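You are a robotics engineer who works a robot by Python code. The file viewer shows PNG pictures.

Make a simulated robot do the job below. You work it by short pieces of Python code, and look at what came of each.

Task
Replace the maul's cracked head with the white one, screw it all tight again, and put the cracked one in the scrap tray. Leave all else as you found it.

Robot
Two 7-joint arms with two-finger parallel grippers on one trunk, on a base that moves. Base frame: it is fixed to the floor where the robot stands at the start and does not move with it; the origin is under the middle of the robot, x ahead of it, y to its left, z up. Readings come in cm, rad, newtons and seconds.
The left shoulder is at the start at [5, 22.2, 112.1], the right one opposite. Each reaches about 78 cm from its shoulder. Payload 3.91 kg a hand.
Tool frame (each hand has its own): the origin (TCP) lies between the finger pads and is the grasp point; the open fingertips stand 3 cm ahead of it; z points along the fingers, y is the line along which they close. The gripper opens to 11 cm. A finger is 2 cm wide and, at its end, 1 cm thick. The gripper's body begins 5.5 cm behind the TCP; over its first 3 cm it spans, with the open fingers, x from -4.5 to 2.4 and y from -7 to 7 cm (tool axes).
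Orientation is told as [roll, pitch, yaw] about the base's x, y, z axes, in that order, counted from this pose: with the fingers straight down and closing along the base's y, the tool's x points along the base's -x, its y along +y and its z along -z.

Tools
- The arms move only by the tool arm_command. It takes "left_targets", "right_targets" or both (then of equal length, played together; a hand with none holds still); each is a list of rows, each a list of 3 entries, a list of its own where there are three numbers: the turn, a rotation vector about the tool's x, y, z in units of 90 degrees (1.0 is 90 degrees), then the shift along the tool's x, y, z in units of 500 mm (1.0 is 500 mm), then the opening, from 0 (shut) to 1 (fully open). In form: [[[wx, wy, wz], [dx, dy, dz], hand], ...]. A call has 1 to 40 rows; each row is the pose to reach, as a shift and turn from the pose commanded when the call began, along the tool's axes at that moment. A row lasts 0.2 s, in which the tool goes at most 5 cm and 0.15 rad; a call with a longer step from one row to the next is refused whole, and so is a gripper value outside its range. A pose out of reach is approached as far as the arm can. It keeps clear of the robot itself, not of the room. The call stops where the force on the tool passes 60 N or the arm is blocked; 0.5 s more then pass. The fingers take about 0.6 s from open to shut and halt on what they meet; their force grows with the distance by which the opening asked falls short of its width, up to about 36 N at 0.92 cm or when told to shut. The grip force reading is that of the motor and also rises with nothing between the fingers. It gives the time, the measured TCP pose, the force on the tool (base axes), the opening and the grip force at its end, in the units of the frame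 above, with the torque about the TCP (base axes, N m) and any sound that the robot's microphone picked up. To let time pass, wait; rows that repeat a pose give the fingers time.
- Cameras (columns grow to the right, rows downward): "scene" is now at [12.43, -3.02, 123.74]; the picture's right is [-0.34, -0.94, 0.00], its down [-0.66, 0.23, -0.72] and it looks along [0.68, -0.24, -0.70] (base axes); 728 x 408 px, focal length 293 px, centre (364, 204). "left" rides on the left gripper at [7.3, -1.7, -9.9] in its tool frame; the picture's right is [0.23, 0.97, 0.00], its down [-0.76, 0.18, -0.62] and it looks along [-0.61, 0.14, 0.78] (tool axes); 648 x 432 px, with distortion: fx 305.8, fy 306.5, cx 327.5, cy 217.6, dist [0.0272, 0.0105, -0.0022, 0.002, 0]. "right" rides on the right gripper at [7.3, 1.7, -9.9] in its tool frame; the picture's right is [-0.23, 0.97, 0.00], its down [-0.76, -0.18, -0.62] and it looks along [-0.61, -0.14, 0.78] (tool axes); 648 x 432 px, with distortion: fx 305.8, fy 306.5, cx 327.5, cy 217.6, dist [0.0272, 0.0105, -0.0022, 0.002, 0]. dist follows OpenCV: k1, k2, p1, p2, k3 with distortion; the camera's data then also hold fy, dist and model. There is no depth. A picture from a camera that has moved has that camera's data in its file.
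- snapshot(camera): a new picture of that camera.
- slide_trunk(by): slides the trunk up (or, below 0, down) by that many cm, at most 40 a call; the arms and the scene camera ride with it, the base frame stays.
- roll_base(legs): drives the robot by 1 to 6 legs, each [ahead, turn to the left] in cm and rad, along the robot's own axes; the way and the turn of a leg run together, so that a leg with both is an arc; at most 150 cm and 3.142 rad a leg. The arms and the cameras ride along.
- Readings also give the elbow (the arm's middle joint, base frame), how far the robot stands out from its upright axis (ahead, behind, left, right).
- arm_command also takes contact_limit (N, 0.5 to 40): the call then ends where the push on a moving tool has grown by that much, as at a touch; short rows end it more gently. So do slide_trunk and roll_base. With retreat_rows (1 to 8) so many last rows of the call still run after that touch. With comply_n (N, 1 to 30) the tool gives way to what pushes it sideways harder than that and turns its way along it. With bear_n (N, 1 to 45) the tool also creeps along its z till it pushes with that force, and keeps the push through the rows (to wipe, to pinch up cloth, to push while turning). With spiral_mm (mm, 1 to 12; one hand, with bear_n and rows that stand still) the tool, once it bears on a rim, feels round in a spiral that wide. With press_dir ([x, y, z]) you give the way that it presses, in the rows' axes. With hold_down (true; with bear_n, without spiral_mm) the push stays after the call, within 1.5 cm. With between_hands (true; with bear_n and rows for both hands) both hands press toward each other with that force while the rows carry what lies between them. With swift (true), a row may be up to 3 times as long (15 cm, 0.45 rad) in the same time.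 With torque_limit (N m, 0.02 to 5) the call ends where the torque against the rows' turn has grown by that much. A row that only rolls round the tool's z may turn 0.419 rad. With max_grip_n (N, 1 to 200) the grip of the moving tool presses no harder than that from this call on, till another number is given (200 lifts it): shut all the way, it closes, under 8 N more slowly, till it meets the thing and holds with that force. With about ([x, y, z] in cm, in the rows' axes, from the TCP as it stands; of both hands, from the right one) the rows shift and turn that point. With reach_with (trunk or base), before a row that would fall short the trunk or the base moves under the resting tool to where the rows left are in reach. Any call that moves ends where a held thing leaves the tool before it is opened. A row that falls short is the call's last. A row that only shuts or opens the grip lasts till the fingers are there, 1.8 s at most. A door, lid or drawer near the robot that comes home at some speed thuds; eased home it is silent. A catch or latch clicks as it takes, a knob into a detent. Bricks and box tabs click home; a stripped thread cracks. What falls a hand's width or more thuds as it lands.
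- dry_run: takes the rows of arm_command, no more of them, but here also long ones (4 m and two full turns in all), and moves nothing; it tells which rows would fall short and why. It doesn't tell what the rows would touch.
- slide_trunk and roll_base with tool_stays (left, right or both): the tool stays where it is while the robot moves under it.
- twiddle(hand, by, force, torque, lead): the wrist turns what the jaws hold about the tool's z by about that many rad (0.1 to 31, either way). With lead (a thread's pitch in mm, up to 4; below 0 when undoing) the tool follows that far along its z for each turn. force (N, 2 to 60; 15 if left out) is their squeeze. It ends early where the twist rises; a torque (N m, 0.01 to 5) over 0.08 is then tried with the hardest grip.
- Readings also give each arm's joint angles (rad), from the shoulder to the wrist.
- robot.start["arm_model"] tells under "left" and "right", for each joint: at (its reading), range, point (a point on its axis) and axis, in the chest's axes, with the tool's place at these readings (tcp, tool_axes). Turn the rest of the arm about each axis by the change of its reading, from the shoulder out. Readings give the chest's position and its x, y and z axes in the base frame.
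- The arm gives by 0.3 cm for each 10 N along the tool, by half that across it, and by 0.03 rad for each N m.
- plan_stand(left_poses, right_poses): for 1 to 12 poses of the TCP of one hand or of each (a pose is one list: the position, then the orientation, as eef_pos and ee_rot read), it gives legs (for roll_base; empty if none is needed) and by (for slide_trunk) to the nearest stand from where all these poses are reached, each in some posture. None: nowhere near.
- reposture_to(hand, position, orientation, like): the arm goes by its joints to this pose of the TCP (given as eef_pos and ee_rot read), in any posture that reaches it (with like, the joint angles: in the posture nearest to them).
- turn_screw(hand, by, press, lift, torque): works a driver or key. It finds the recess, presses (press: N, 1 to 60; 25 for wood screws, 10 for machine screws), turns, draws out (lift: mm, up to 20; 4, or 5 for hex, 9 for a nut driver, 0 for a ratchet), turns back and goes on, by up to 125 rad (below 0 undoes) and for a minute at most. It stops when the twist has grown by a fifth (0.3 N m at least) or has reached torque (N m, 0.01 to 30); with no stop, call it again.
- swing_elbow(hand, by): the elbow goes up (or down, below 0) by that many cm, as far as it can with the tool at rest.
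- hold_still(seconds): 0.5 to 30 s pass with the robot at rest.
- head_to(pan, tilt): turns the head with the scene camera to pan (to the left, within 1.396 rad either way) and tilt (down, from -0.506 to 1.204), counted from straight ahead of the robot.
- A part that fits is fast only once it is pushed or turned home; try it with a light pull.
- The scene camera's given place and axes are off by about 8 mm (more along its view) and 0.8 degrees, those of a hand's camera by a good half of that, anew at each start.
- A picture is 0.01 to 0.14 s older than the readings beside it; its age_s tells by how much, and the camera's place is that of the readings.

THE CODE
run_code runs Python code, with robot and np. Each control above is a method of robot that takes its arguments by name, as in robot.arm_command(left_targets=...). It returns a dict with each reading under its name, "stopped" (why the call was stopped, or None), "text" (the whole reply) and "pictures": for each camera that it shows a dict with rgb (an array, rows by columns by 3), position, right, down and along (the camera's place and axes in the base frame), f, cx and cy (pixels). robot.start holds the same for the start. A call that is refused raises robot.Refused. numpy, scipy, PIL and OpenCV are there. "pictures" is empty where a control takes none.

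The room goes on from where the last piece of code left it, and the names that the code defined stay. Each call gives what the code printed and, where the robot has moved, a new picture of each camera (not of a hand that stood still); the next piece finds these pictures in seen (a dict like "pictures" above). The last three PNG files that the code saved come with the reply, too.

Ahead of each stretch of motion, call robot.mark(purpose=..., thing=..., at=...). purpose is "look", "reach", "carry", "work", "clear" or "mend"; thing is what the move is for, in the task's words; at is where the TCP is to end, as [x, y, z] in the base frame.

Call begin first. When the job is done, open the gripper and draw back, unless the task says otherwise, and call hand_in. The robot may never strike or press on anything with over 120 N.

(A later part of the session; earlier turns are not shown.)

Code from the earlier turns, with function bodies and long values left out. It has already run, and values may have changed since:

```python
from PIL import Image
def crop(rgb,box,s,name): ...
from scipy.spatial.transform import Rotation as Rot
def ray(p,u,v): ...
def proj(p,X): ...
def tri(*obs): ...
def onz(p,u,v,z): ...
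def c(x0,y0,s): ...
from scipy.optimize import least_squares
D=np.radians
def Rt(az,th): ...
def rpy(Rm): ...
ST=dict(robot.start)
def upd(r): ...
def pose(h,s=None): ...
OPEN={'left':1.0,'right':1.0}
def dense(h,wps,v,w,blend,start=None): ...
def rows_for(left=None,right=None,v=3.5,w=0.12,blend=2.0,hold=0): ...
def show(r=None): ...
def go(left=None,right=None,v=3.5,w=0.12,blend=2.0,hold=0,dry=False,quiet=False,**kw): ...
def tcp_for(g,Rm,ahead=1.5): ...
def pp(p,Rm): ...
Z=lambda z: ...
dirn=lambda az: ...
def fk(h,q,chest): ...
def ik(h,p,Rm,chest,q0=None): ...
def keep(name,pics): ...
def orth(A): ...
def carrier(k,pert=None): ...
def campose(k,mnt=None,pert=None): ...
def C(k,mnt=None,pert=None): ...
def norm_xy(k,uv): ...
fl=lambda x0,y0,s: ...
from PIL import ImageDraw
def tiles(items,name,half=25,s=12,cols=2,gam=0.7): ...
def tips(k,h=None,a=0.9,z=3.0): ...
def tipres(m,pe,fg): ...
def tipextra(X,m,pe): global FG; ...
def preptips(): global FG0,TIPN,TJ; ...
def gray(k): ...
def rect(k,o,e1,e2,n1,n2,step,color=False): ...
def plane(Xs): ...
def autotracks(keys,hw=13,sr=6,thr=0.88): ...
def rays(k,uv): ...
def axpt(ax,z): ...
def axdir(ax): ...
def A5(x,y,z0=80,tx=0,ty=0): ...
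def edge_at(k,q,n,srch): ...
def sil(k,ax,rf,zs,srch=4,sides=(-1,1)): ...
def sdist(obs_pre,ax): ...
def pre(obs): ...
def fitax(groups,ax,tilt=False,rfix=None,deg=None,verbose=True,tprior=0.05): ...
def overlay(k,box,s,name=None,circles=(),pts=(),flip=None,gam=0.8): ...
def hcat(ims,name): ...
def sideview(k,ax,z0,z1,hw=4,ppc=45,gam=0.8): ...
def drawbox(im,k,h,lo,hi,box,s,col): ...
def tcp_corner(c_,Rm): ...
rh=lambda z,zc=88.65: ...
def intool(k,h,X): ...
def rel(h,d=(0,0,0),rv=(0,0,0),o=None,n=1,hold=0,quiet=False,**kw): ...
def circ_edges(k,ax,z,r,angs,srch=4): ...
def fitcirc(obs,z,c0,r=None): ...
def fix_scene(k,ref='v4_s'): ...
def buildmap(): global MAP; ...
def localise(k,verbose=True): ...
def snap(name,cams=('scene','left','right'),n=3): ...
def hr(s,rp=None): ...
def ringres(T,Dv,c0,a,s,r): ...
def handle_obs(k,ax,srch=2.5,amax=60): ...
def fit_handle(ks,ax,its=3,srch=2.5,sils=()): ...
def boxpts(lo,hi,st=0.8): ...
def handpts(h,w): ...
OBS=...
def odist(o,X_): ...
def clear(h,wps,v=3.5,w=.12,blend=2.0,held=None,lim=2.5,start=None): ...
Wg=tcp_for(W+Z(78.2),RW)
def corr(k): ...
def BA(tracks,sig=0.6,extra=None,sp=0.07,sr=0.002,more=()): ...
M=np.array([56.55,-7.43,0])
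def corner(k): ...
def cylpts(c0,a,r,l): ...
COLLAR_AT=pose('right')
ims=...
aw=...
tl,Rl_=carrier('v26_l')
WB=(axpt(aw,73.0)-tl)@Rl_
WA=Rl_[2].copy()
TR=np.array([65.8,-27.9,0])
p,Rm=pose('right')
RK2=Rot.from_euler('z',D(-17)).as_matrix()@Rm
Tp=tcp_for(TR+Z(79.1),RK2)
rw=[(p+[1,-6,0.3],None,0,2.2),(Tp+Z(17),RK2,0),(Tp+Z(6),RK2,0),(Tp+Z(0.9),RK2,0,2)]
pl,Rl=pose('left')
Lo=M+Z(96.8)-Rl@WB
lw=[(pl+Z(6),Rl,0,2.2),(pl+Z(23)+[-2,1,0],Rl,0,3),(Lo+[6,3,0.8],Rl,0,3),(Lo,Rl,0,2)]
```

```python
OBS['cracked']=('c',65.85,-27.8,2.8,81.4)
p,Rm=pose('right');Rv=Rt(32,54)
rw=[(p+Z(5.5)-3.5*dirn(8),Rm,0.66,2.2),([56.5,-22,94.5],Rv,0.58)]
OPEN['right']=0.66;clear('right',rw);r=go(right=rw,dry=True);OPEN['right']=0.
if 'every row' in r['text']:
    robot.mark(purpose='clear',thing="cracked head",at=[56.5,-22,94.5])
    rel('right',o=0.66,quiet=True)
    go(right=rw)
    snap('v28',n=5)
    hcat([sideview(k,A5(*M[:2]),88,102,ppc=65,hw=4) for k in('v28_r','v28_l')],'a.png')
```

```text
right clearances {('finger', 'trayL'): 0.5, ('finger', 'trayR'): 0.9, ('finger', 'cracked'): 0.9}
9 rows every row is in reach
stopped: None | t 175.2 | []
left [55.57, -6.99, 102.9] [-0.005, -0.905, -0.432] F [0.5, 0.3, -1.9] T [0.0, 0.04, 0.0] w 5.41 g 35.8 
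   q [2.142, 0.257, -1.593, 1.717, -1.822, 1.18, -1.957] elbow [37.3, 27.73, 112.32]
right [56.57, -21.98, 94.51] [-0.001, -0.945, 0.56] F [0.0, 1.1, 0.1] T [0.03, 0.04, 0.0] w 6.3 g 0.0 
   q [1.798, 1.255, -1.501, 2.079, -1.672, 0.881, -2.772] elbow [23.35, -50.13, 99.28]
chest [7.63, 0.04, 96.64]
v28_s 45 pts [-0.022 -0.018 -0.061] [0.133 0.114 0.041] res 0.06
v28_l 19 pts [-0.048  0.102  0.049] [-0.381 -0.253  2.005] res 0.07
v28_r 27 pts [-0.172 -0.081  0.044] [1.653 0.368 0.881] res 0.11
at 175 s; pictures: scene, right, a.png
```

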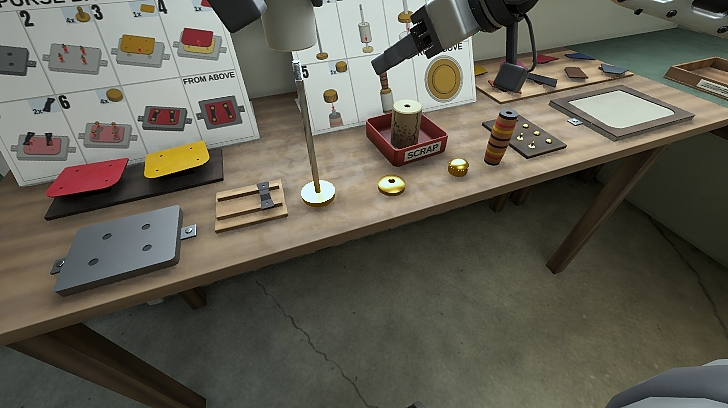

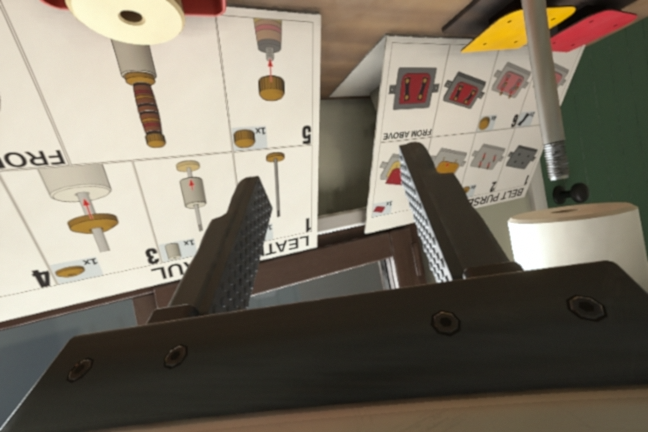

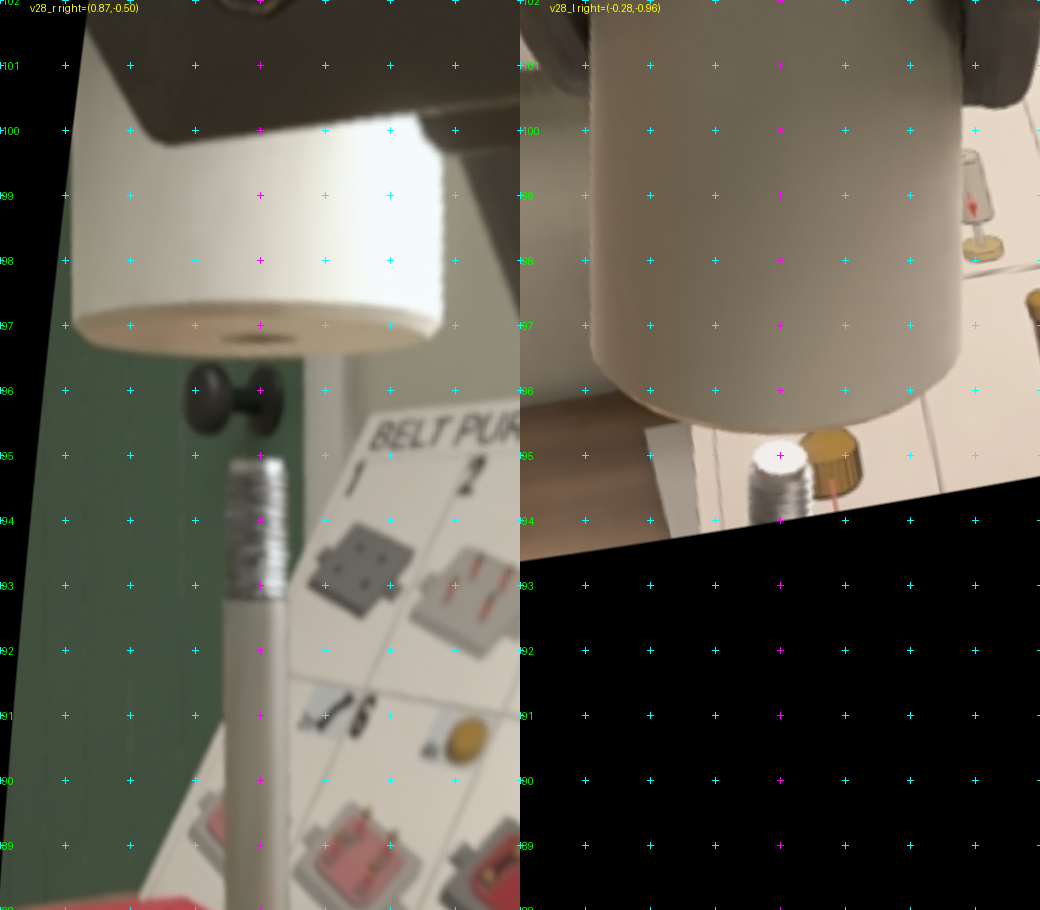

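```python
pl,Rl=pose('left')
robot.mark(purpose='carry',thing="white head (onto the rod)",at=list(map(float,pl-Z(22.7))))
rel('left',d=(-0.03,-0.055,-4.0),n=9,contact_limit=3)
snap('v29')
hcat([sideview(k,A5(*M[:2]),84,100,ppc=55,hw=4) for k in('v29_r','v29_l','v29_s')],'a.png')
```

```text
stopped: None | t 177.4 | []
left [55.45, -6.99, 98.95] [-0.005, -0.905, -0.432] F [-0.7, 0.0, -1.8] T [-0.01, -0.02, -0.01] w 5.41 g 35.8 
   q [2.086, 0.262, -1.644, 1.789, -1.923, 1.15, -1.866] elbow [37.86, 28.22, 110.89]
right [56.58, -22.0, 94.48] [0.001, -0.944, 0.557] F [-0.5, -0.3, 0.7] T [0.02, -0.03, 0.0] w 6.3 g 0.1 
   q [1.798, 1.255, -1.503, 2.079, -1.672, 0.881, -2.77] elbow [23.35, -50.13, 99.28]
chest [7.64, 0.04, 96.64]
v29_s 42 pts [-0.028 -0.021 -0.059] [0.128 0.106 0.099] res 0.05
v29_l 17 pts [0.04  0.039 0.003] [-0.136 -0.295  2.158] res 0.07
v29_r 28 pts [-0.173 -0.073  0.068] [1.478 0.265 0.991] res 0.12
at 177 s; pictures: scene, left, a.png
```

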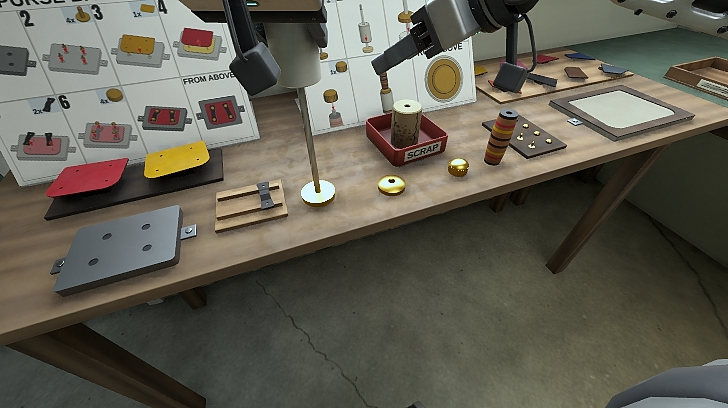

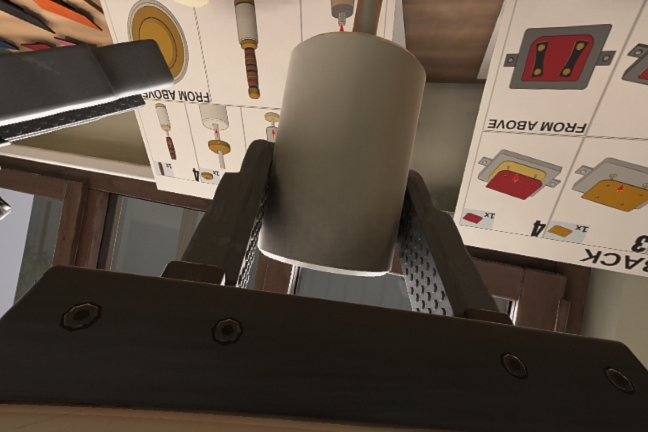

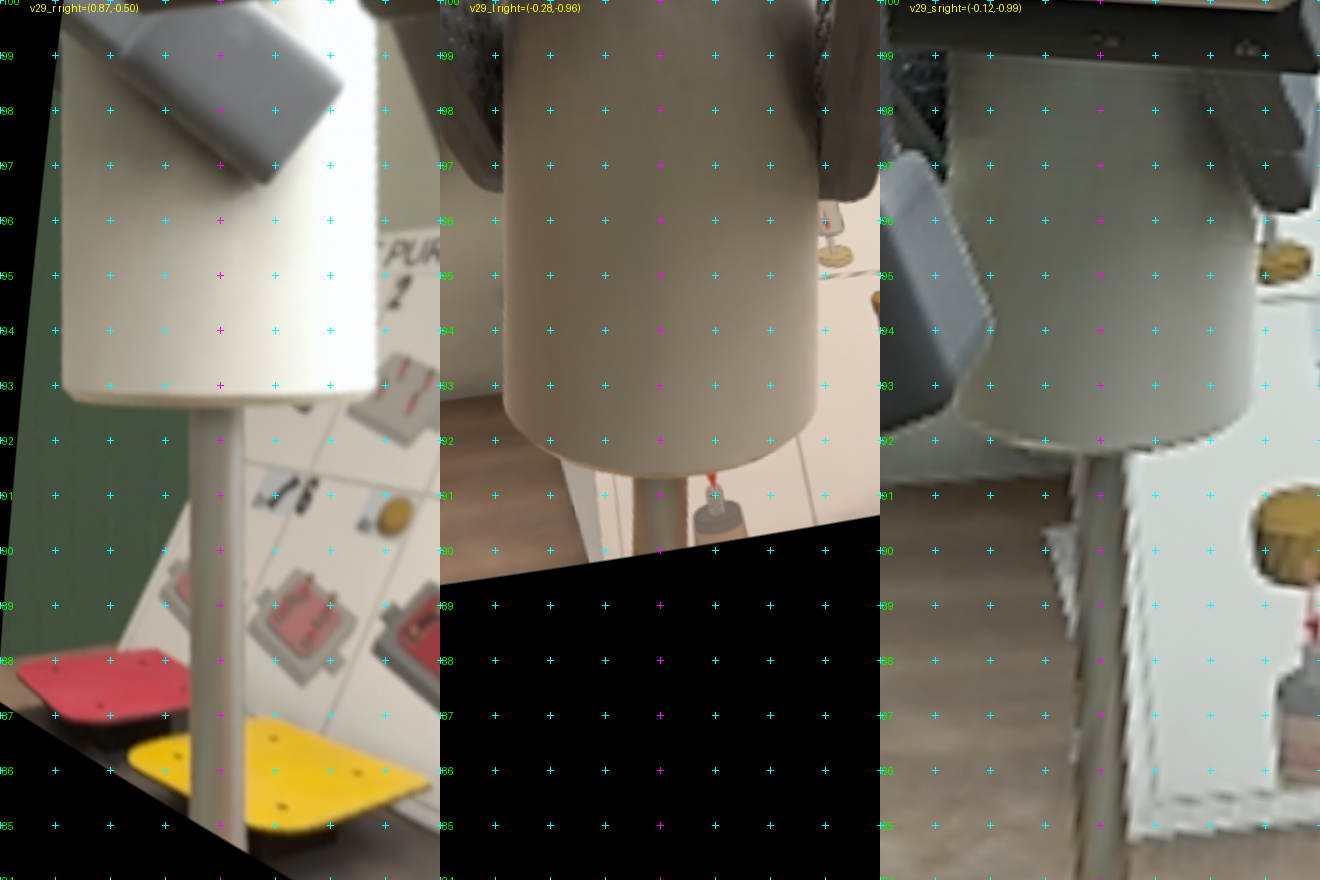

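```python
pl,Rl=pose('left');pc,Rc_=COLLAR_AT
lw=[(pl+[-0.03,0,-17.4],Rl,0,1.3)]
rw=[(pc+Z(3.5)-2.5*dirn(20),Rc_,0.56,2)]
clear('left',lw);clear('right',rw);r=go(left=lw,right=rw,dry=True)
if 'every row' in r['text']:
    go(left=lw,right=rw)
    rel('left',d=(0,0,-1.8),n=9,contact_limit=5)
    snap('v30')
    hcat([sideview(k,A5(*M[:2]),70,86,ppc=55,hw=4) for k in('v30_r','v30_l','v30_s')],'a.png')
```

```text
left clearances {('finger', 'rod'): 2.2}
right clearances {}
16 rows every row is in reach
stopped: None | t 181.1 | []
left [55.39, -6.88, 81.42] [-0.005, -0.905, -0.432] F [-0.3, -0.2, -1.8] T [-0.01, -0.02, 0.0] w 5.41 g 36.4 
   q [1.77, 0.223, -1.883, 1.901, -2.44, 1.084, -1.538] elbow [41.73, 26.82, 101.99]
right [50.46, -21.43, 79.22] [-0.003, -0.968, 0.36] F [-0.8, -0.4, 0.5] T [0.0, 0.01, 0.0] w 6.3 g 0.1 
   q [1.429, 1.358, -1.716, 2.416, -2.674, 0.794, -1.986] elbow [20.66, -50.76, 95.34]
chest [7.63, 0.04, 96.66]
stopped: stopped in row 9 (left hand): the force on the tool changed by as much as was asked; the commanded pose now lies on the row's line, as far along as the tool got | t 183.4 | []
left [55.47, -7.05, 80.33] [-0.004, -0.907, -0.434] F [-0.8, -0.4, 0.4] T [-0.01, 0.01, -0.03] w 5.41 g 36.0 
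   q [1.745, 0.218, -1.899, 1.894, -2.475, 1.082, -1.522] elbow [41.97, 26.84, 101.08]
right [50.46, -21.43, 79.21] [-0.003, -0.968, 0.36] F [-0.9, 0.1, 0.3] T [-0.01, 0.0, 0.0] w 6.3 g 0.0 
   q [1.429, 1.358, -1.716, 2.416, -2.674, 0.794, -1.986] elbow [20.66, -50.76, 95.34]
chest [7.63, 0.04, 96.66]
v30_s 33 pts [-0.037 -0.027 -0.042] [-0.014  0.292  0.037] res 0.04
v30_l 17 pts [-0.015  0.05  -0.021] [1.264 0.725 4.219] res 0.07
v30_r 15 pts [-0.089 -0.037 -0.068] [ 0.742  1.207 -1.378] res 0.09
at 183 s; pictures: scene, right, left, a.png
```

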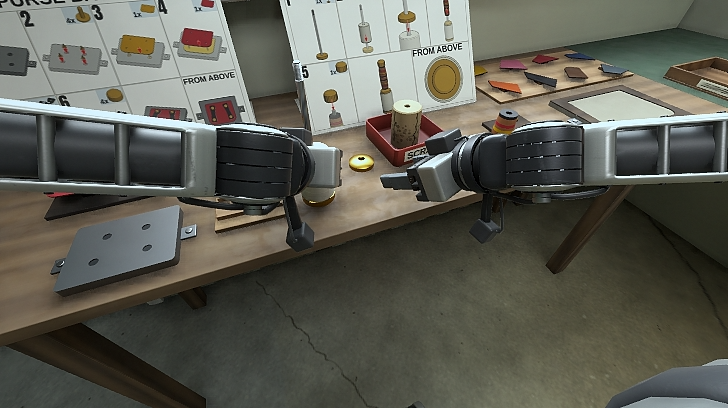

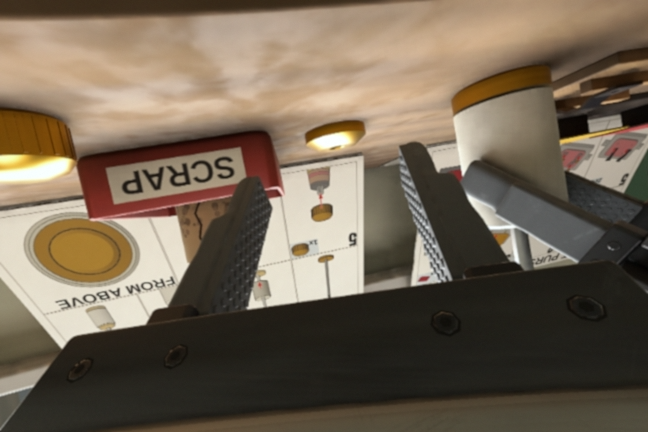

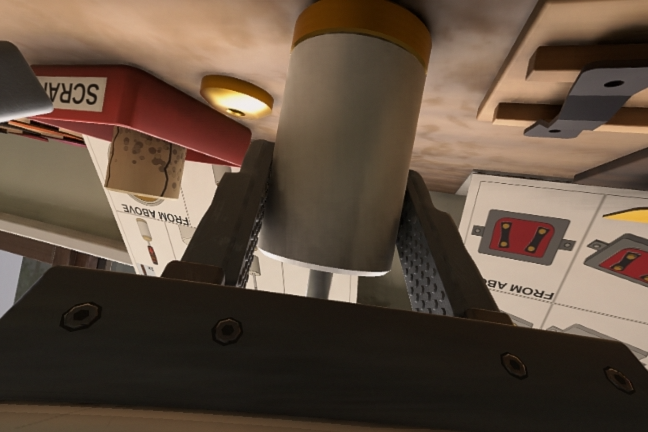

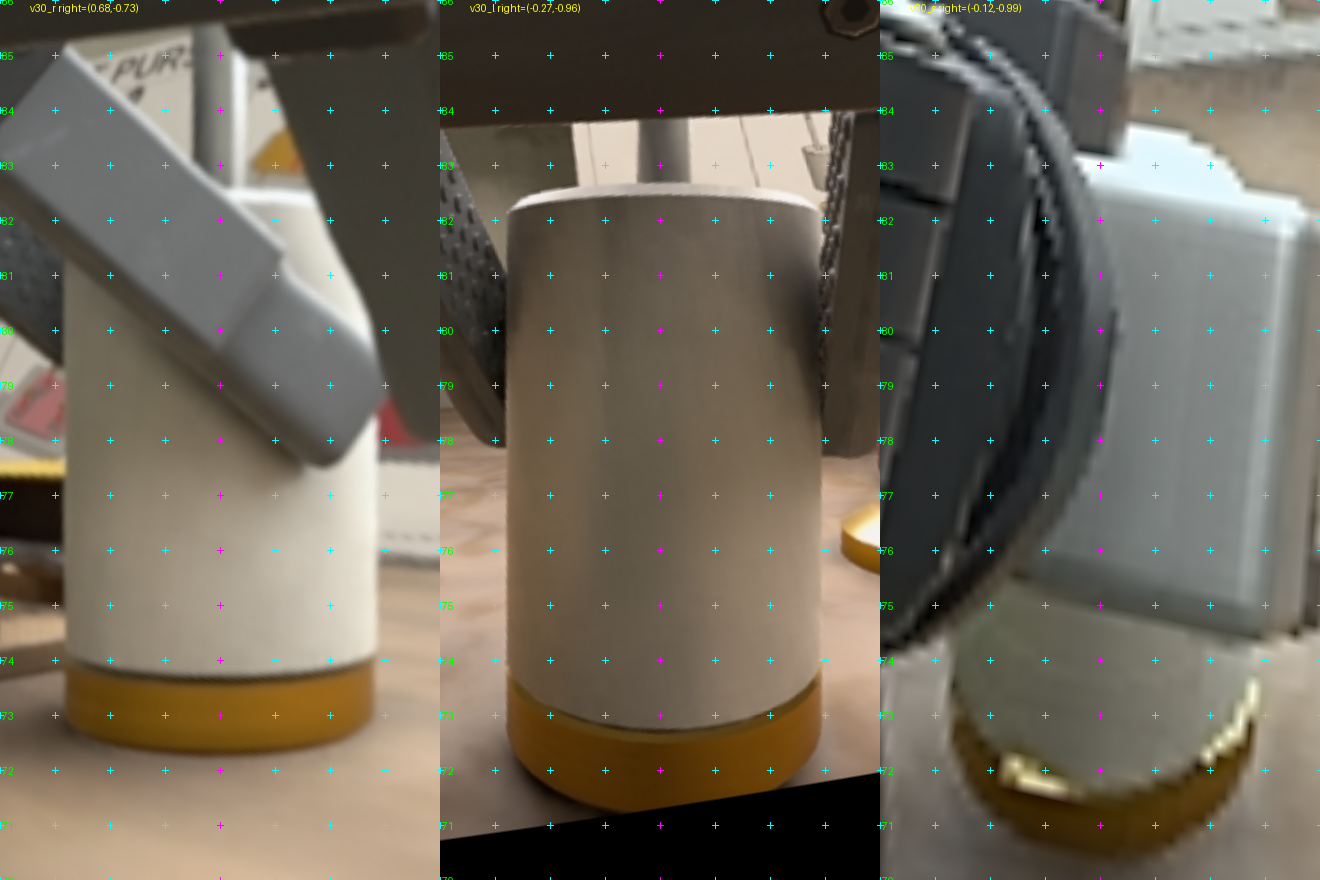

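```python
print(ST['text'][-600:])
print(tri((C('v30_s'),361.5,160),(C('v30_l'),235,112),(C('v30_r'),337,148)))
def top(k,z,x1=80,y1=5,nx=36,ny=62,ppc=18): return rect(k,np.array([x1,y1,z]),np.array([0,-1,0]),np.array([-1,0,0]),ny*ppc,nx*ppc,1/ppc,True).astype(np.uint8)
Image.fromarray(np.vstack([top('v29_s',73.4),top('v30_s',73.4)])).save('a.png')
hcat([overlay('v30_r',(280,100,400,180),5),overlay('v30_l',(180,55,300,135),5),overlay('v30_s',(335,140,395,185),8)],'b.png')
print('pommel',proj(C('v30_r'),[54,-33.1,74]),proj(C('v29_s'),[54,-33.1,74]))
```

```text
r_force: 0.0
right_joint angles: [1.429, 1.358, -1.716, 2.416, -2.674, 0.794, -1.986]
right_elbow: [20.66, -50.76, 95.34]
left joints allow a turn about the tool's z of: [2.443, -5.236]
trunk travel left (down, up): [-20.8, 27.4]
robot x, y, heading: [7.43, -0.26, 0.004]
stands out: [52.1, 29.3, 32.7, 57.0]
chest position: [7.63, 0.04, 96.66]
chest axes: [[1.0, 0.0, 0.0], [0.0, 1.0, 0.0], [0.0, 0.0, 1.0]]
head pan, tilt: [-0.344, 0.77]
stopped in row 9 (left hand): the force on the tool changed by as much as was asked; the commanded pose now lies on the row's line, as far along as the tool got
(array([ 62.131, -17.25 ,  74.359]), [0.21, 0.17, 0.1])
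pommel [[ 17.744 148.198]] [[457.707 166.706]]
at 183 s; pictures: a.png, b.png
```

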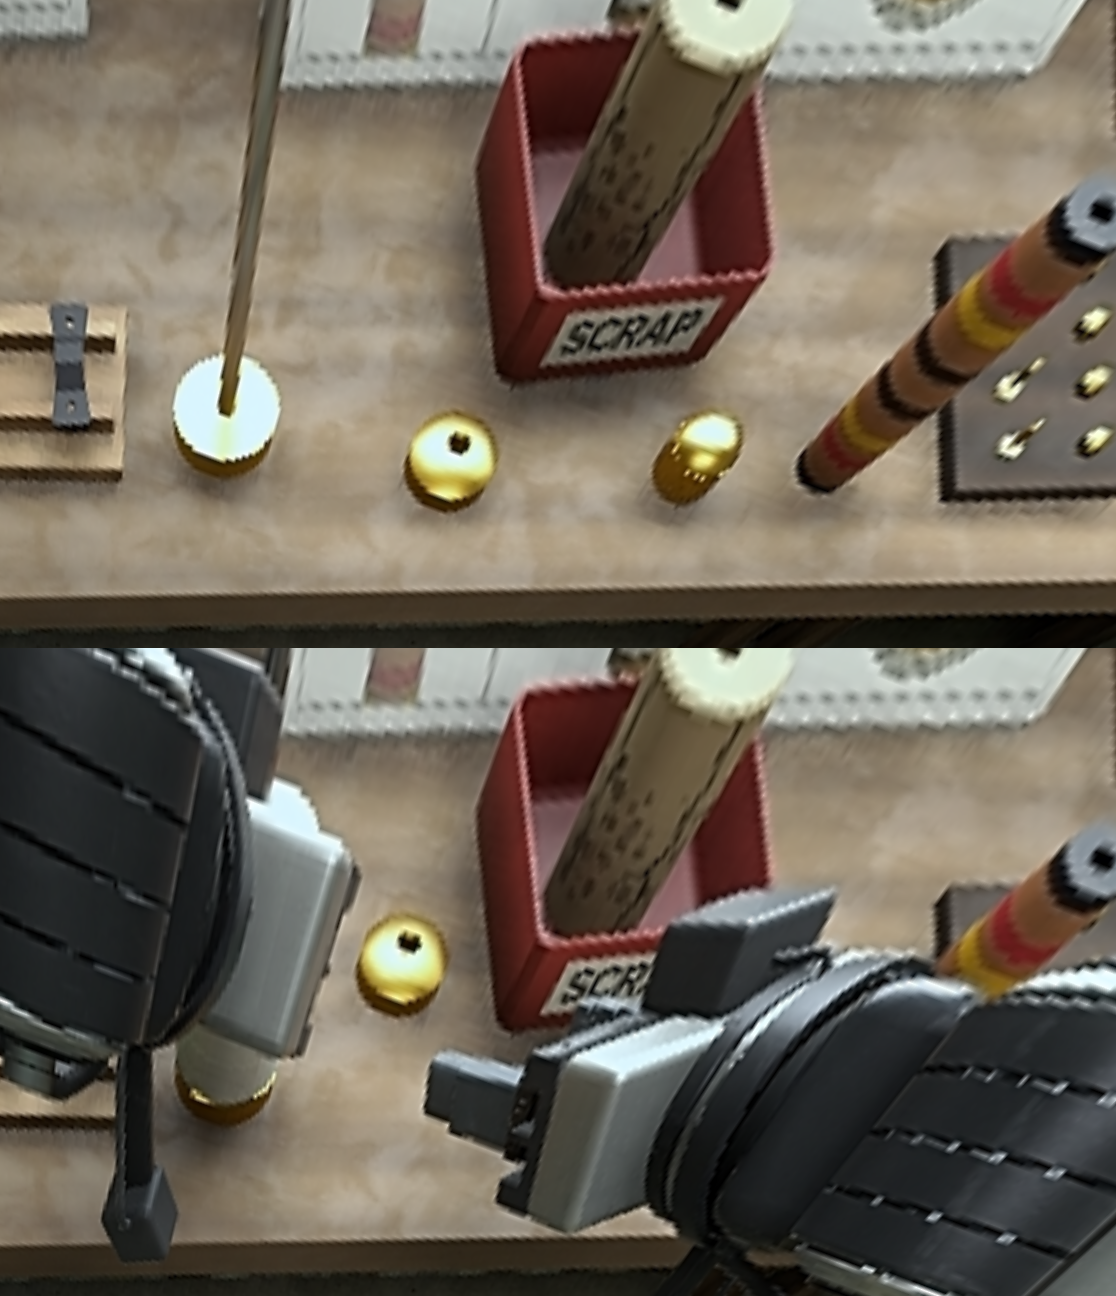

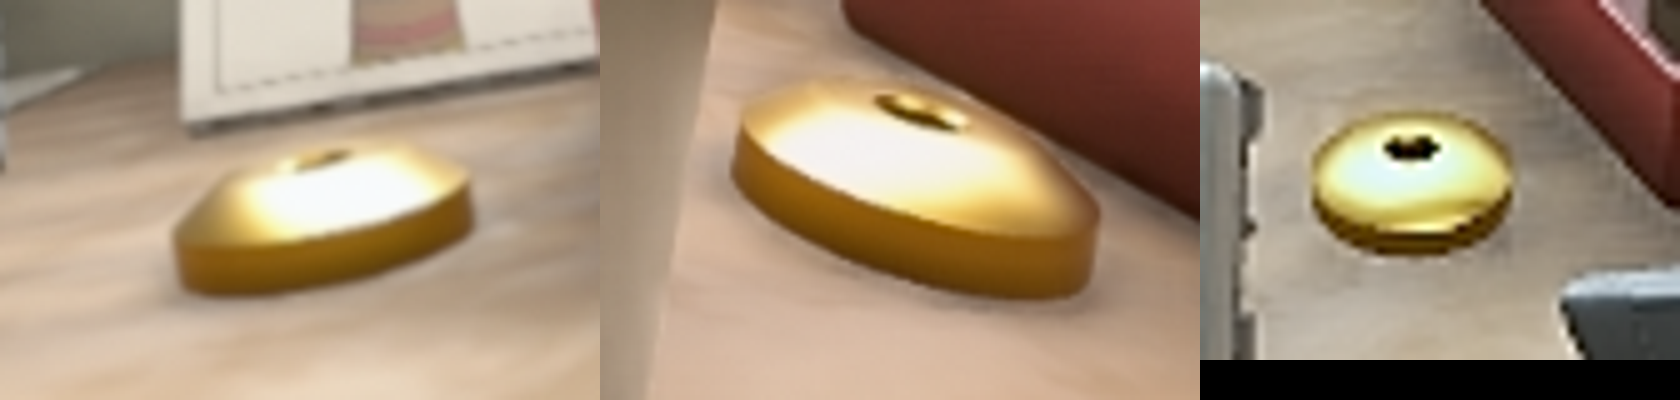

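```python
def fit_collar(ks,c0,its=3,srch=3):
    x=np.array(c0,float)
    for it in range(its):
        ax=A5(*x[:2]);ob=[];ss=[]
        for k in ks:
            for s in(0,0.8):
                e=circ_edges(k,ax,x[2]+s,2.4,np.arange(-60,61,8),srch);ob+=e;ss+=[s]*len(e)
        g=sum([sil(k,ax,2.4,x[2]+np.arange(.2,.65,.1),srch+1) for k in ks],[]);T,Dv,_=pre(ob);pg=pre(g);ss=np.array(ss,float)
        so=least_squares(lambda y:np.r_[ringres(T,Dv,y,np.array([0,0,1.]),ss,np.full(len(ss),2.4)),2*(sdist(pg,A5(*y[:2]))-2.4)],x,loss='soft_l1',f_scale=.02);x=so.x
    print(ks,'collar',x,'med',np.median(abs(so.fun)));return x
cc_=fit_collar(['v30_r','v30_l'],[62.3,-17.2,73.0]);fit_collar(['v30_r'],cc_);fit_collar(['v30_l'],cc_)
cg=fit_collar(['v19_r'],[*M[:2],82.1]);print('earlier in tool',intool('v19_r','right',cg),'corner-collar',corner('v19_r')-cg)
im=overlay('v30_s',(430,170,530,270),8,gam=.6);d=ImageDraw.Draw(im);t,Q=carrier('v30_r')
for q in (proj(C('v30_s'),handpts('right',5)['cam']@Q.T+t)-[430,170]+.5)*8: d.ellipse([q[0]-1,q[1]-1,q[0]+1,q[1]+1],fill=(0,255,255))
im.save('a.png')
OBS['head']=('c',*M[:2],2.8,82.15);OBS['collar']=('c',*cc_[:2],2.4,74.4);OBS['table']=('b',47.2,100,-110,45,72.95)
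for i,x in enumerate(np.arange(59,71,1.5)): OBS['trayL%d'%i]=('b',x,x+1.5,-24,-22.35+0.105*(x+.7-59),77.2)
del OBS['trayL']
RC3=Rt(4,49);Cg=tcp_corner(cc_+Z(0.2)+0.12*dirn(4),RC3)
rw=[(Cg+Z(5.5)-3.5*dirn(4),RC3,0.53,2.2),(Cg+Z(1.2),RC3,0.52,1.6)]
pl,Rl=pose('left')
lw=[(pl-6*dirn(-25)+Z(0.5),Rl,0.7,2.2),([48.5,5,81],Rt(-42,53),0.7,2.8)]
OPEN['left']=0.66;clear('left',lw);clear('right',rw+[(Cg,RC3,0.52)]);r=go(left=lw,right=rw+[(Cg,RC3,0.52)],dry=True);OPEN['left']=0.
```

```text
['v30_r', 'v30_l'] collar [ 62.388 -17.266  72.954] med 0.04174689585137359
['v30_r'] collar [ 62.54  -17.208  72.867] med 0.012547597335648808
['v30_l'] collar [ 62.482 -17.336  72.965] med 0.006424498006934613
['v19_r'] collar [56.43 -7.51 82.11] med 0.015858710977938756
earlier in tool [1.308 0.005 2.807] corner-collar [0.282 0.127 0.161]
left clearances {('finger', 'head'): 0.8}
right clearances {('finger', 'table'): 0.2, ('finger', 'trayN'): 0.8, ('finger', 'collar'): 0.6, ('finger', 'trayL0'): 0.4, ('finger', 'trayL1'): 0.3, ('finger', 'trayL2'): 0.3, ('finger', 'trayL3'): 0.6, ('finger', 'trayL4'): 1.1, ('finger', 'trayL5'): 2.4, ('body', 'head'): 1.6, ('cam', 'table'): 2.3}
10 rows every row is in reach
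at 183 s; pictures: scene, a.png
```

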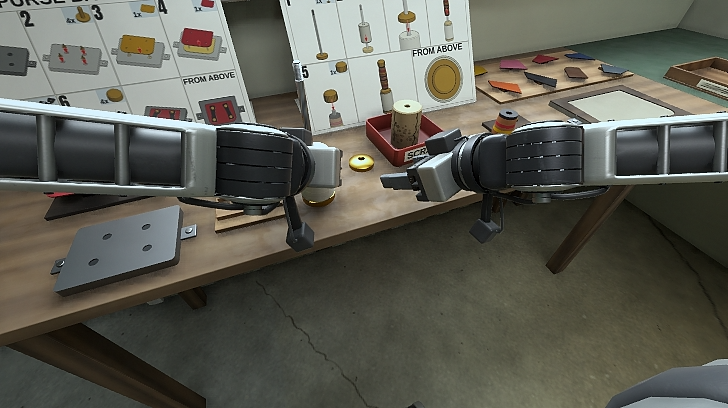

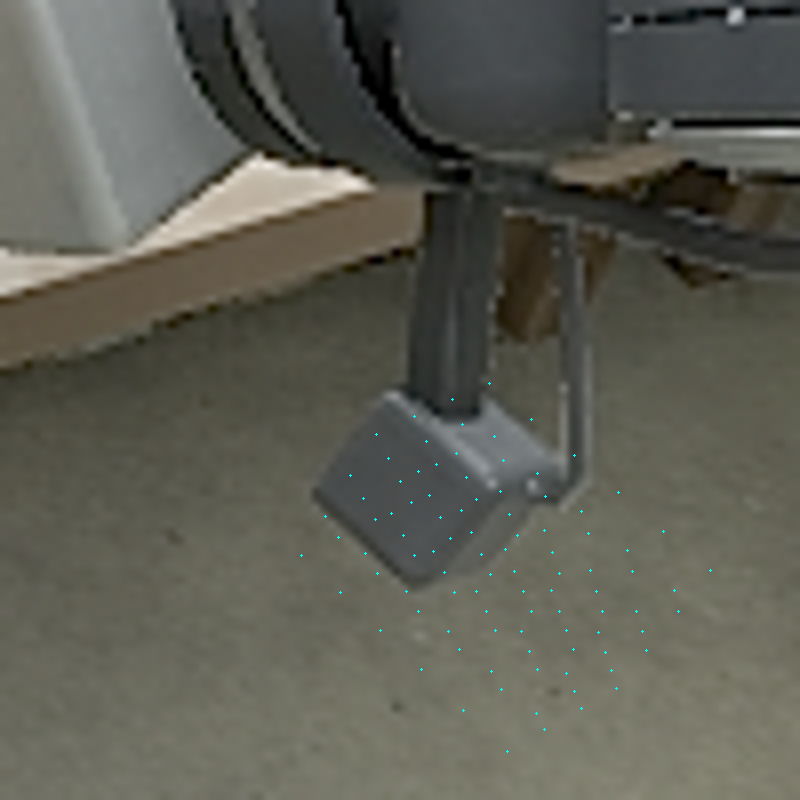

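```python
cc_=np.array([62.45,-17.26,72.93])
RC3=Rt(0,50);Cg=tcp_corner(cc_+Z(0.2)+0.15*dirn(0),RC3)
rw=[(Cg+Z(5.5)-5*dirn(0)+[0,-0.5,0],RC3,0.53,1.8),(Cg+Z(4.2)-1.0*dirn(0)+[0,.15,0],RC3,0.51,1.6),(Cg+Z(1.3)+[0,.15,0],RC3,0.51,1.4)]
clear('right',rw+[(Cg,RC3,0.51)]);OPEN['left']=0.66;r=go(left=lw,right=rw+[(Cg,RC3,0.51)],dry=True);OPEN['left']=0.
if 'every row' in r['text']:
    robot.mark(purpose='clear',thing="white head",at=[48.5,5,81])
    rel('left',o=0.66,quiet=True)
    robot.mark(purpose='reach',thing="maul's brass collar",at=list(map(float,Cg)))
    r=go(left=lw,right=rw);print(r['text'][-200:])
    snap('v31')
    c31=fit_collar(['v31_r'],cc_,srch=4);print('corner-collar',corner('v31_r')-c31)
```

```text
right clearances {('finger', 'table'): 0.2, ('finger', 'trayN'): 1.1, ('finger', 'collar'): 0.4, ('finger', 'trayL0'): 0.7, ('finger', 'trayL1'): 0.6, ('finger', 'trayL2'): 0.4, ('finger', 'trayL3'): 0.6, ('finger', 'trayL4'): 1.2, ('body', 'head'): 1.1, ('cam', 'table'): 2.0}
12 rows every row is in reach
stopped: None | t 186.6 | []
left [48.46, 5.06, 80.94] [0.001, -0.92, -0.731] F [-0.5, -0.3, 0.4] T [0.02, 0.0, 0.0] w 7.57 g 0.0 
   q [1.861, 0.798, -2.058, 2.363, -2.599, 0.757, -1.772] elbow [34.27, 42.21, 101.88]
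right [60.89, -17.01, 77.03] [-0.006, -0.87, 0.001] F [0.0, 1.0, -0.3] T [0.01, 0.01, 0.0] w 5.7 g 0.0 
   q [1.419, 0.827, -1.642, 2.0, -2.608, 1.201, -1.73] elbow [33.88, -42.73, 92.98]
chest [7.63, 0.04, 96.66]
y, heading: [7.42, -0.26, 0.004]
stands out: [56.3, 29.3, 49.2, 48.8]
chest position: [7.63, 0.04, 96.66]
chest axes: [[1.0, 0.0, 0.0], [0.0, 1.0, 0.0], [0.0, 0.0, 1.0]]
head pan, tilt: [-0.344, 0.77]
v31_s 44 pts [-0.037 -0.02  -0.056] [ 0.177  0.135 -0.028] res 0.04
v31_l 13 pts [-0.023 -0.012  0.04 ] [-1.123 -1.401 -0.939] res 0.08
v31_r few points 3
['v31_r'] collar [ 62.385 -17.114  72.896] med 0.004130992797390598
corner-collar [0.13  0.088 1.454]
at 187 s; pictures: scene, right, left
```

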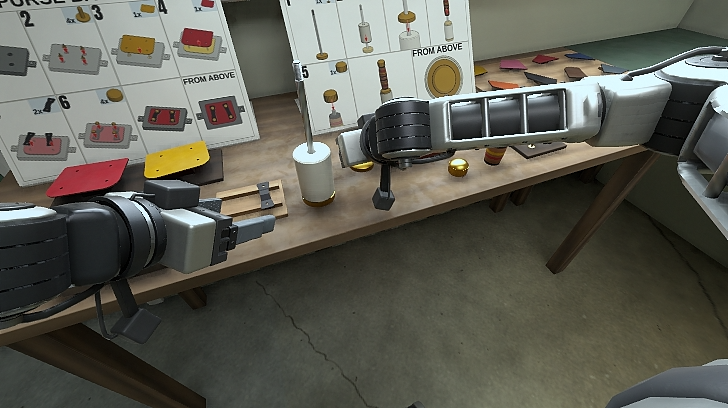

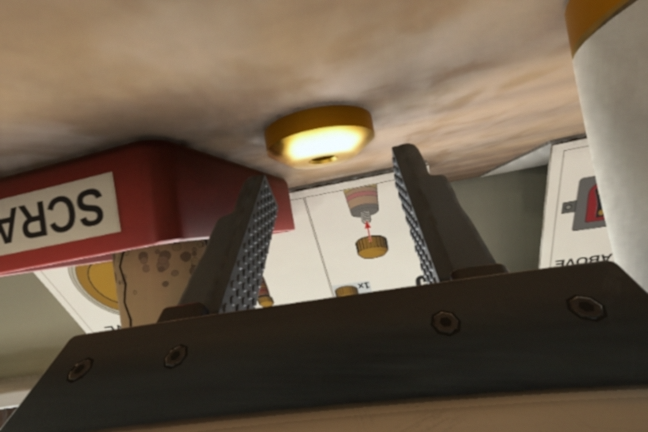

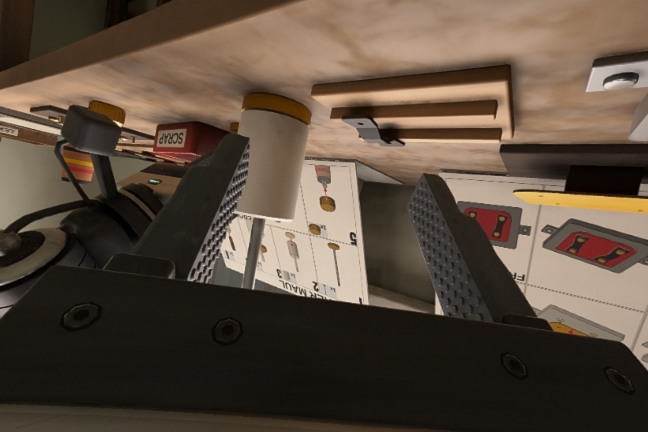

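```python
Rm=pose('right')[1];d=np.array([0.06,-0.06,-1.27])@Rm/50
rows=[[[0,0,0],list(map(float,d*f)),0.51] for f in(.4,.8,1)]+[[[0,0,0],list(map(float,d)),0.0]]
r=upd(robot.arm_command(right_targets=rows));OPEN['right']=0.;show(r)
snap('v32')
c32=fit_collar(['v32_r'],c31,srch=4);print('corner-collar',corner('v32_r')-c32)
am=A5(*M[:2])
for it in range(2):
    g=sil('v32_l',am,.476,np.arange(83,87,.2),3)+sil('v32_s',am,.476,np.arange(85,92,.2),1.5);ar,_=fitax([g],am)
    g=sil('v32_l',am,2.8,np.arange(73.3,75.5,.2),3)+sil('v32_s',am,2.8,np.arange(74,81.5,.3),2)+sil('v30_r',am,2.8,np.arange(73.3,76.5,.3),3)+sil('v30_l',am,2.8,np.arange(73.3,77,.3),3);am,_=fitax([g],am)
hcat([sideview('v32_r',A5(*c32[:2]),70,78,ppc=90,hw=5)],'a.png')
```

```text
stopped: None | t 188.4 | []
left [48.47, 5.05, 80.95] [0.002, -0.923, -0.731] F [-0.4, -0.1, 0.2] T [-0.01, -0.01, 0.01] w 7.57 g 0.0 
   q [1.861, 0.796, -2.058, 2.363, -2.599, 0.759, -1.77] elbow [34.27, 42.21, 101.88]
right [61.11, -17.24, 75.82] [-0.007, -0.87, 0.004] F [-0.9, -0.5, 0.3] T [0.02, 0.01, 0.01] w 4.69 g 36.1 
   q [1.393, 0.822, -1.655, 1.983, -2.641, 1.183, -1.716] elbow [33.9, -42.72, 92.86]
chest [7.62, 0.04, 96.66]
v32_s 43 pts [-0.034 -0.017 -0.05 ] [ 0.146  0.137 -0.022] res 0.04
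v32_l 13 pts [-0.01  -0.006 -0.018] [ 0.181  0.128 -0.511] res 0.11
v32_r few points 2
['v32_r'] collar [ 62.449 -17.253  73.009] med 0.009545257791108125
corner-collar [ 0.286 -0.002  0.131]
axis [56.5237, -7.4539, 0.0, 0.0, 80.0] r [array([0.47])] [np.float64(87.13)]
   [((0, 'v32_l', -1), 20, -0.054), ((0, 'v32_l', 1), 20, -0.007), ((0, 'v32_s', -1), 35, 0.02), ((0, 'v32_s', 1), 35, 0.007)]
axis [56.5534, -7.475, 0.0, 0.0, 80.0] r [array([2.775])] [np.float64(75.93)]
   [((0, 'v30_l', -1), 13, 0.003), ((0, 'v30_l', 1), 13, 0.032), ((0, 'v30_r', -1), 11, 0.076), ((0, 'v30_r', 1), 11, 0.008), ((0, 'v32_l', -1), 12, 0.018), ((0, 'v32_l', 1), 12, -0.019), ((0, 'v32_s', -1), 25, -0.015), ((0, 'v32_s', 1), 25, -0.037)]
axis [56.5204, -7.4539, 0.0, 0.0, 80.0] r [array([0.468])] [np.float64(87.13)]
   [((0, 'v32_l', -1), 20, -0.05), ((0, 'v32_l', 1), 20, -0.007), ((0, 'v32_s', -1), 34, 0.021), ((0, 'v32_s', 1), 35, 0.006)]
axis [56.5532, -7.4749, 0.0, 0.0, 80.0] r [array([2.775])] [np.float64(75.93)]
   [((0, 'v30_l', -1), 13, 0.002), ((0, 'v30_l', 1), 13, 0.031), ((0, 'v30_r', -1), 11, 0.076), ((0, 'v30_r', 1), 11, 0.008), ((0, 'v32_l', -1), 12, 0.018), ((0, 'v32_l', 1), 12, -0.019), ((0, 'v32_s', -1), 25, -0.015), ((0, 'v32_s', 1), 25, -0.038)]
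at 188 s; pictures: scene, right, a.png
```

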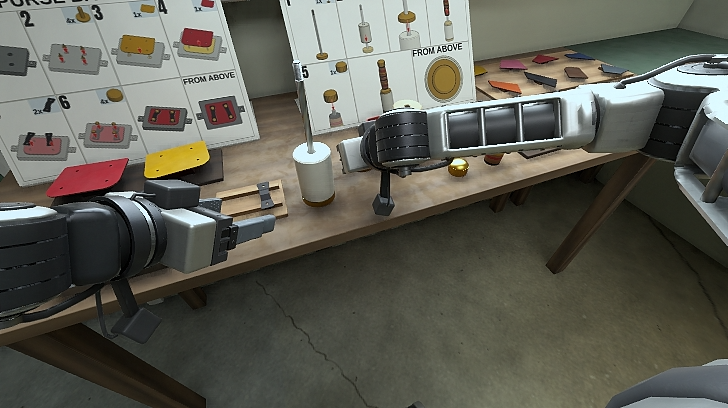

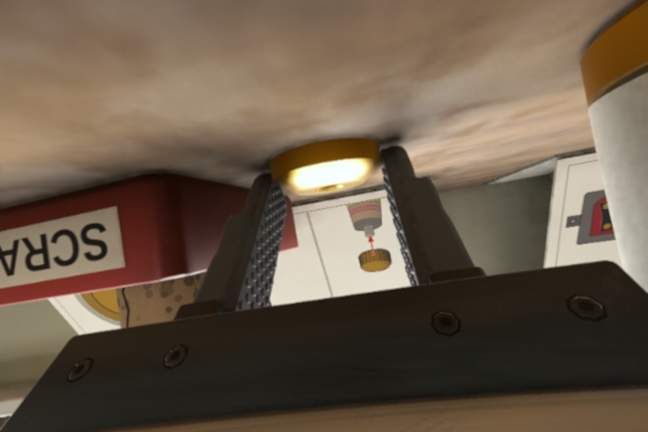

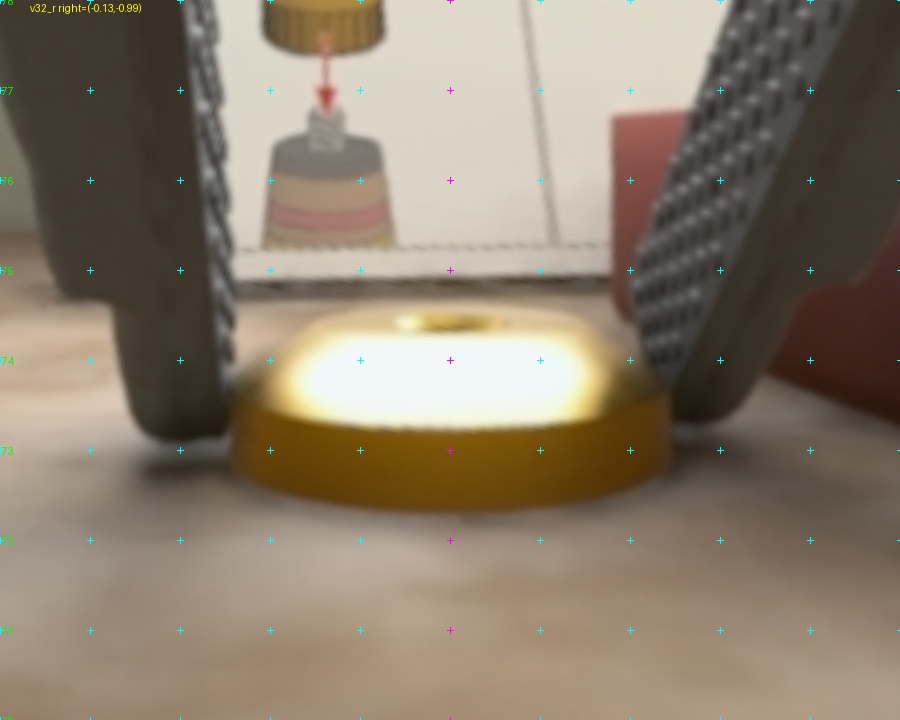

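```python
M=np.array([56.54,-7.46,0]);OBS['rod']=('c',*M[:2],.5,95.0);del OBS['collar']
CB=intool('v32_r','right',c32);p,Rm=pose('right');Ro=Rot.from_euler('z',D(35)).as_matrix()@Rm
Co=M+Z(96.0)-Ro@CB
rw=[(p+Z(6),Rm,0,1.8),(p+Z(15)+[-1,-1,0],Rm,0,3),(p+Z(24.5)+[-3,0,0],Rot.from_euler('z',D(18)).as_matrix()@Rm,0,3),(Co+[0,-2.5,1],Ro,0,2.5),(Co,Ro,0,1.5)]
clear('right',rw,held=cylpts(CB,Rm[2],2.4,.8));r=go(right=rw,dry=True)
if 'every row' in r['text']:
    robot.mark(purpose='carry',thing="maul's brass collar (onto the rod)",at=list(map(float,Co-Z(13.9))))
    go(right=rw)
    snap('v33',n=5)
    c33=fit_collar(['v33_r'],M+Z(96),srch=4);print(intool('v33_r','right',c33),CB)
    hcat([sideview(k,A5(*M[:2]),90,99,ppc=90,hw=4) for k in('v33_r','v33_s')],'a.png')
```

```text
right clearances {('finger', 'rod'): 1.9, ('finger', 'table'): 0.2, ('finger', 'trayN'): 1.6, ('finger', 'trayL0'): 1.2, ('finger', 'trayL1'): 1.0, ('finger', 'trayL2'): 0.9, ('finger', 'trayL3'): 1.1, ('finger', 'trayL4'): 1.4, ('body', 'head'): 1.2, ('cam', 'table'): 2.1, ('held', 'rod'): 1.0, ('held', 'table'): 0.1, ('held', 'trayL2'): 2.3, ('held', 'trayL3'): 2.3}
17 rows every row is in reach
stopped: None | t 192.3 | []
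left [48.48, 5.05, 80.94] [0.002, -0.923, -0.731] F [0.1, -0.2, -0.3] T [0.02, -0.01, -0.03] w 7.57 g 0.1 
   q [1.857, 0.796, -2.058, 2.363, -2.602, 0.759, -1.77] elbow [34.1, 42.18, 101.73]
right [55.36, -8.26, 98.81] [0.001, -0.875, 0.609] F [0.2, -0.9, -1.9] T [0.0, 0.02, 0.02] w 4.69 g 35.7 
   q [1.801, 0.806, -1.326, 2.023, -1.784, 1.169, -2.433] elbow [33.91, -42.1, 101.81]
chest [7.59, 0.04, 96.66]
v33_s 44 pts [ 0.012 -0.019  0.008] [ 0.135 -0.093 -0.028] res 0.05
v33_l 13 pts [-0.012 -0.009 -0.015] [ 0.292  0.012 -0.579] res 0.10
v33_r 29 pts [-0.092 -0.     0.041] [0.22  0.234 1.546] res 0.08
['v33_r'] collar [56.355 -7.502 96.046] med 0.007570664903775892
[ 1.303 -0.005  2.815] [1.285 0.002 2.836]
at 192 s; pictures: scene, right, a.png
```

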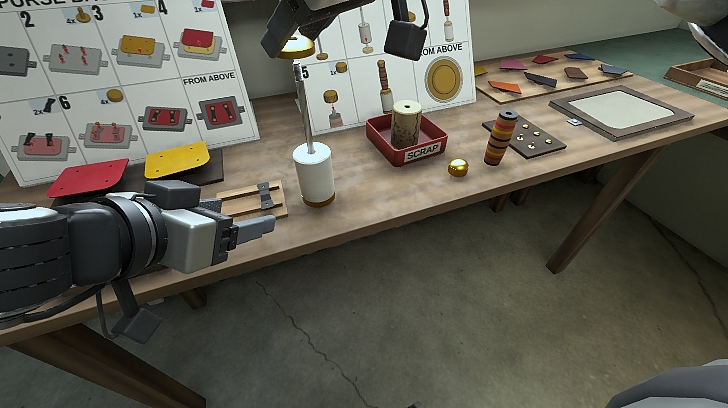

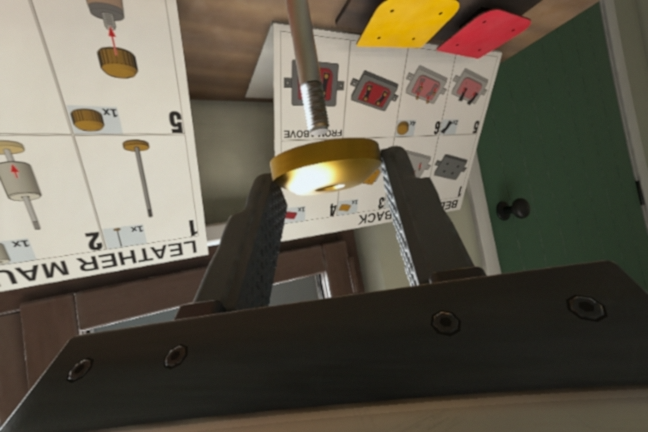

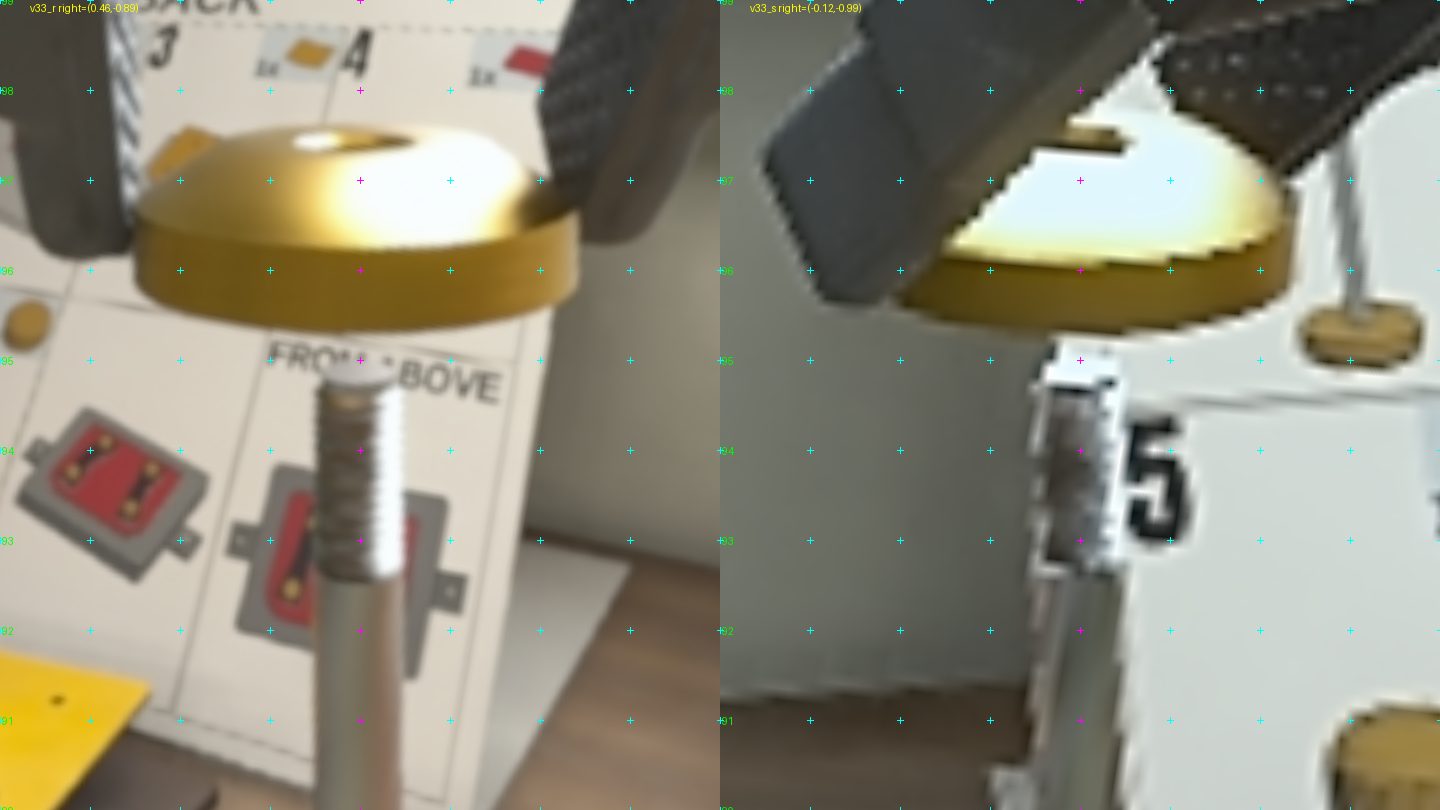

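```python
r=rel('right',d=(0.06,-0.02,-3.2),n=8,contact_limit=3)
snap('v34',cams=('scene','right'))
hcat([sideview(k,A5(*M[:2]),88,97,ppc=90,hw=4) for k in('v34_r','v34_s')],'a.png')
c34=fit_collar(['v34_r'],M+Z(92.8),srch=4);print(intool('v34_r','right',c34),CB)
```

```text
stopped: None | t 194.2 | []
left [48.48, 5.05, 80.94] [0.002, -0.923, -0.731] F [0.8, 0.8, 0.6] T [0.01, -0.01, 0.02] w 7.57 g 0.1 
   q [1.857, 0.796, -2.058, 2.363, -2.602, 0.759, -1.77] elbow [33.9, 42.42, 101.77]
right [55.38, -8.29, 95.65] [0.001, -0.875, 0.609] F [0.2, 0.0, -1.7] T [-0.02, 0.03, -0.05] w 4.69 g 36.3 
   q [1.735, 0.831, -1.36, 2.073, -1.868, 1.121, -2.402] elbow [33.7, -42.79, 100.27]
chest [7.59, 0.04, 96.66]
v34_s 41 pts [ 0.009 -0.014  0.007] [ 0.116 -0.115 -0.045] res 0.05
v34_r 33 pts [-0.033 -0.035 -0.019] [1.15  0.932 2.067] res 0.11
['v34_r'] collar [56.468 -7.552 92.817] med 0.006943938327411026
[ 1.287 -0.016  2.849] [1.285 0.002 2.836]
at 194 s; pictures: scene, right, a.png
```

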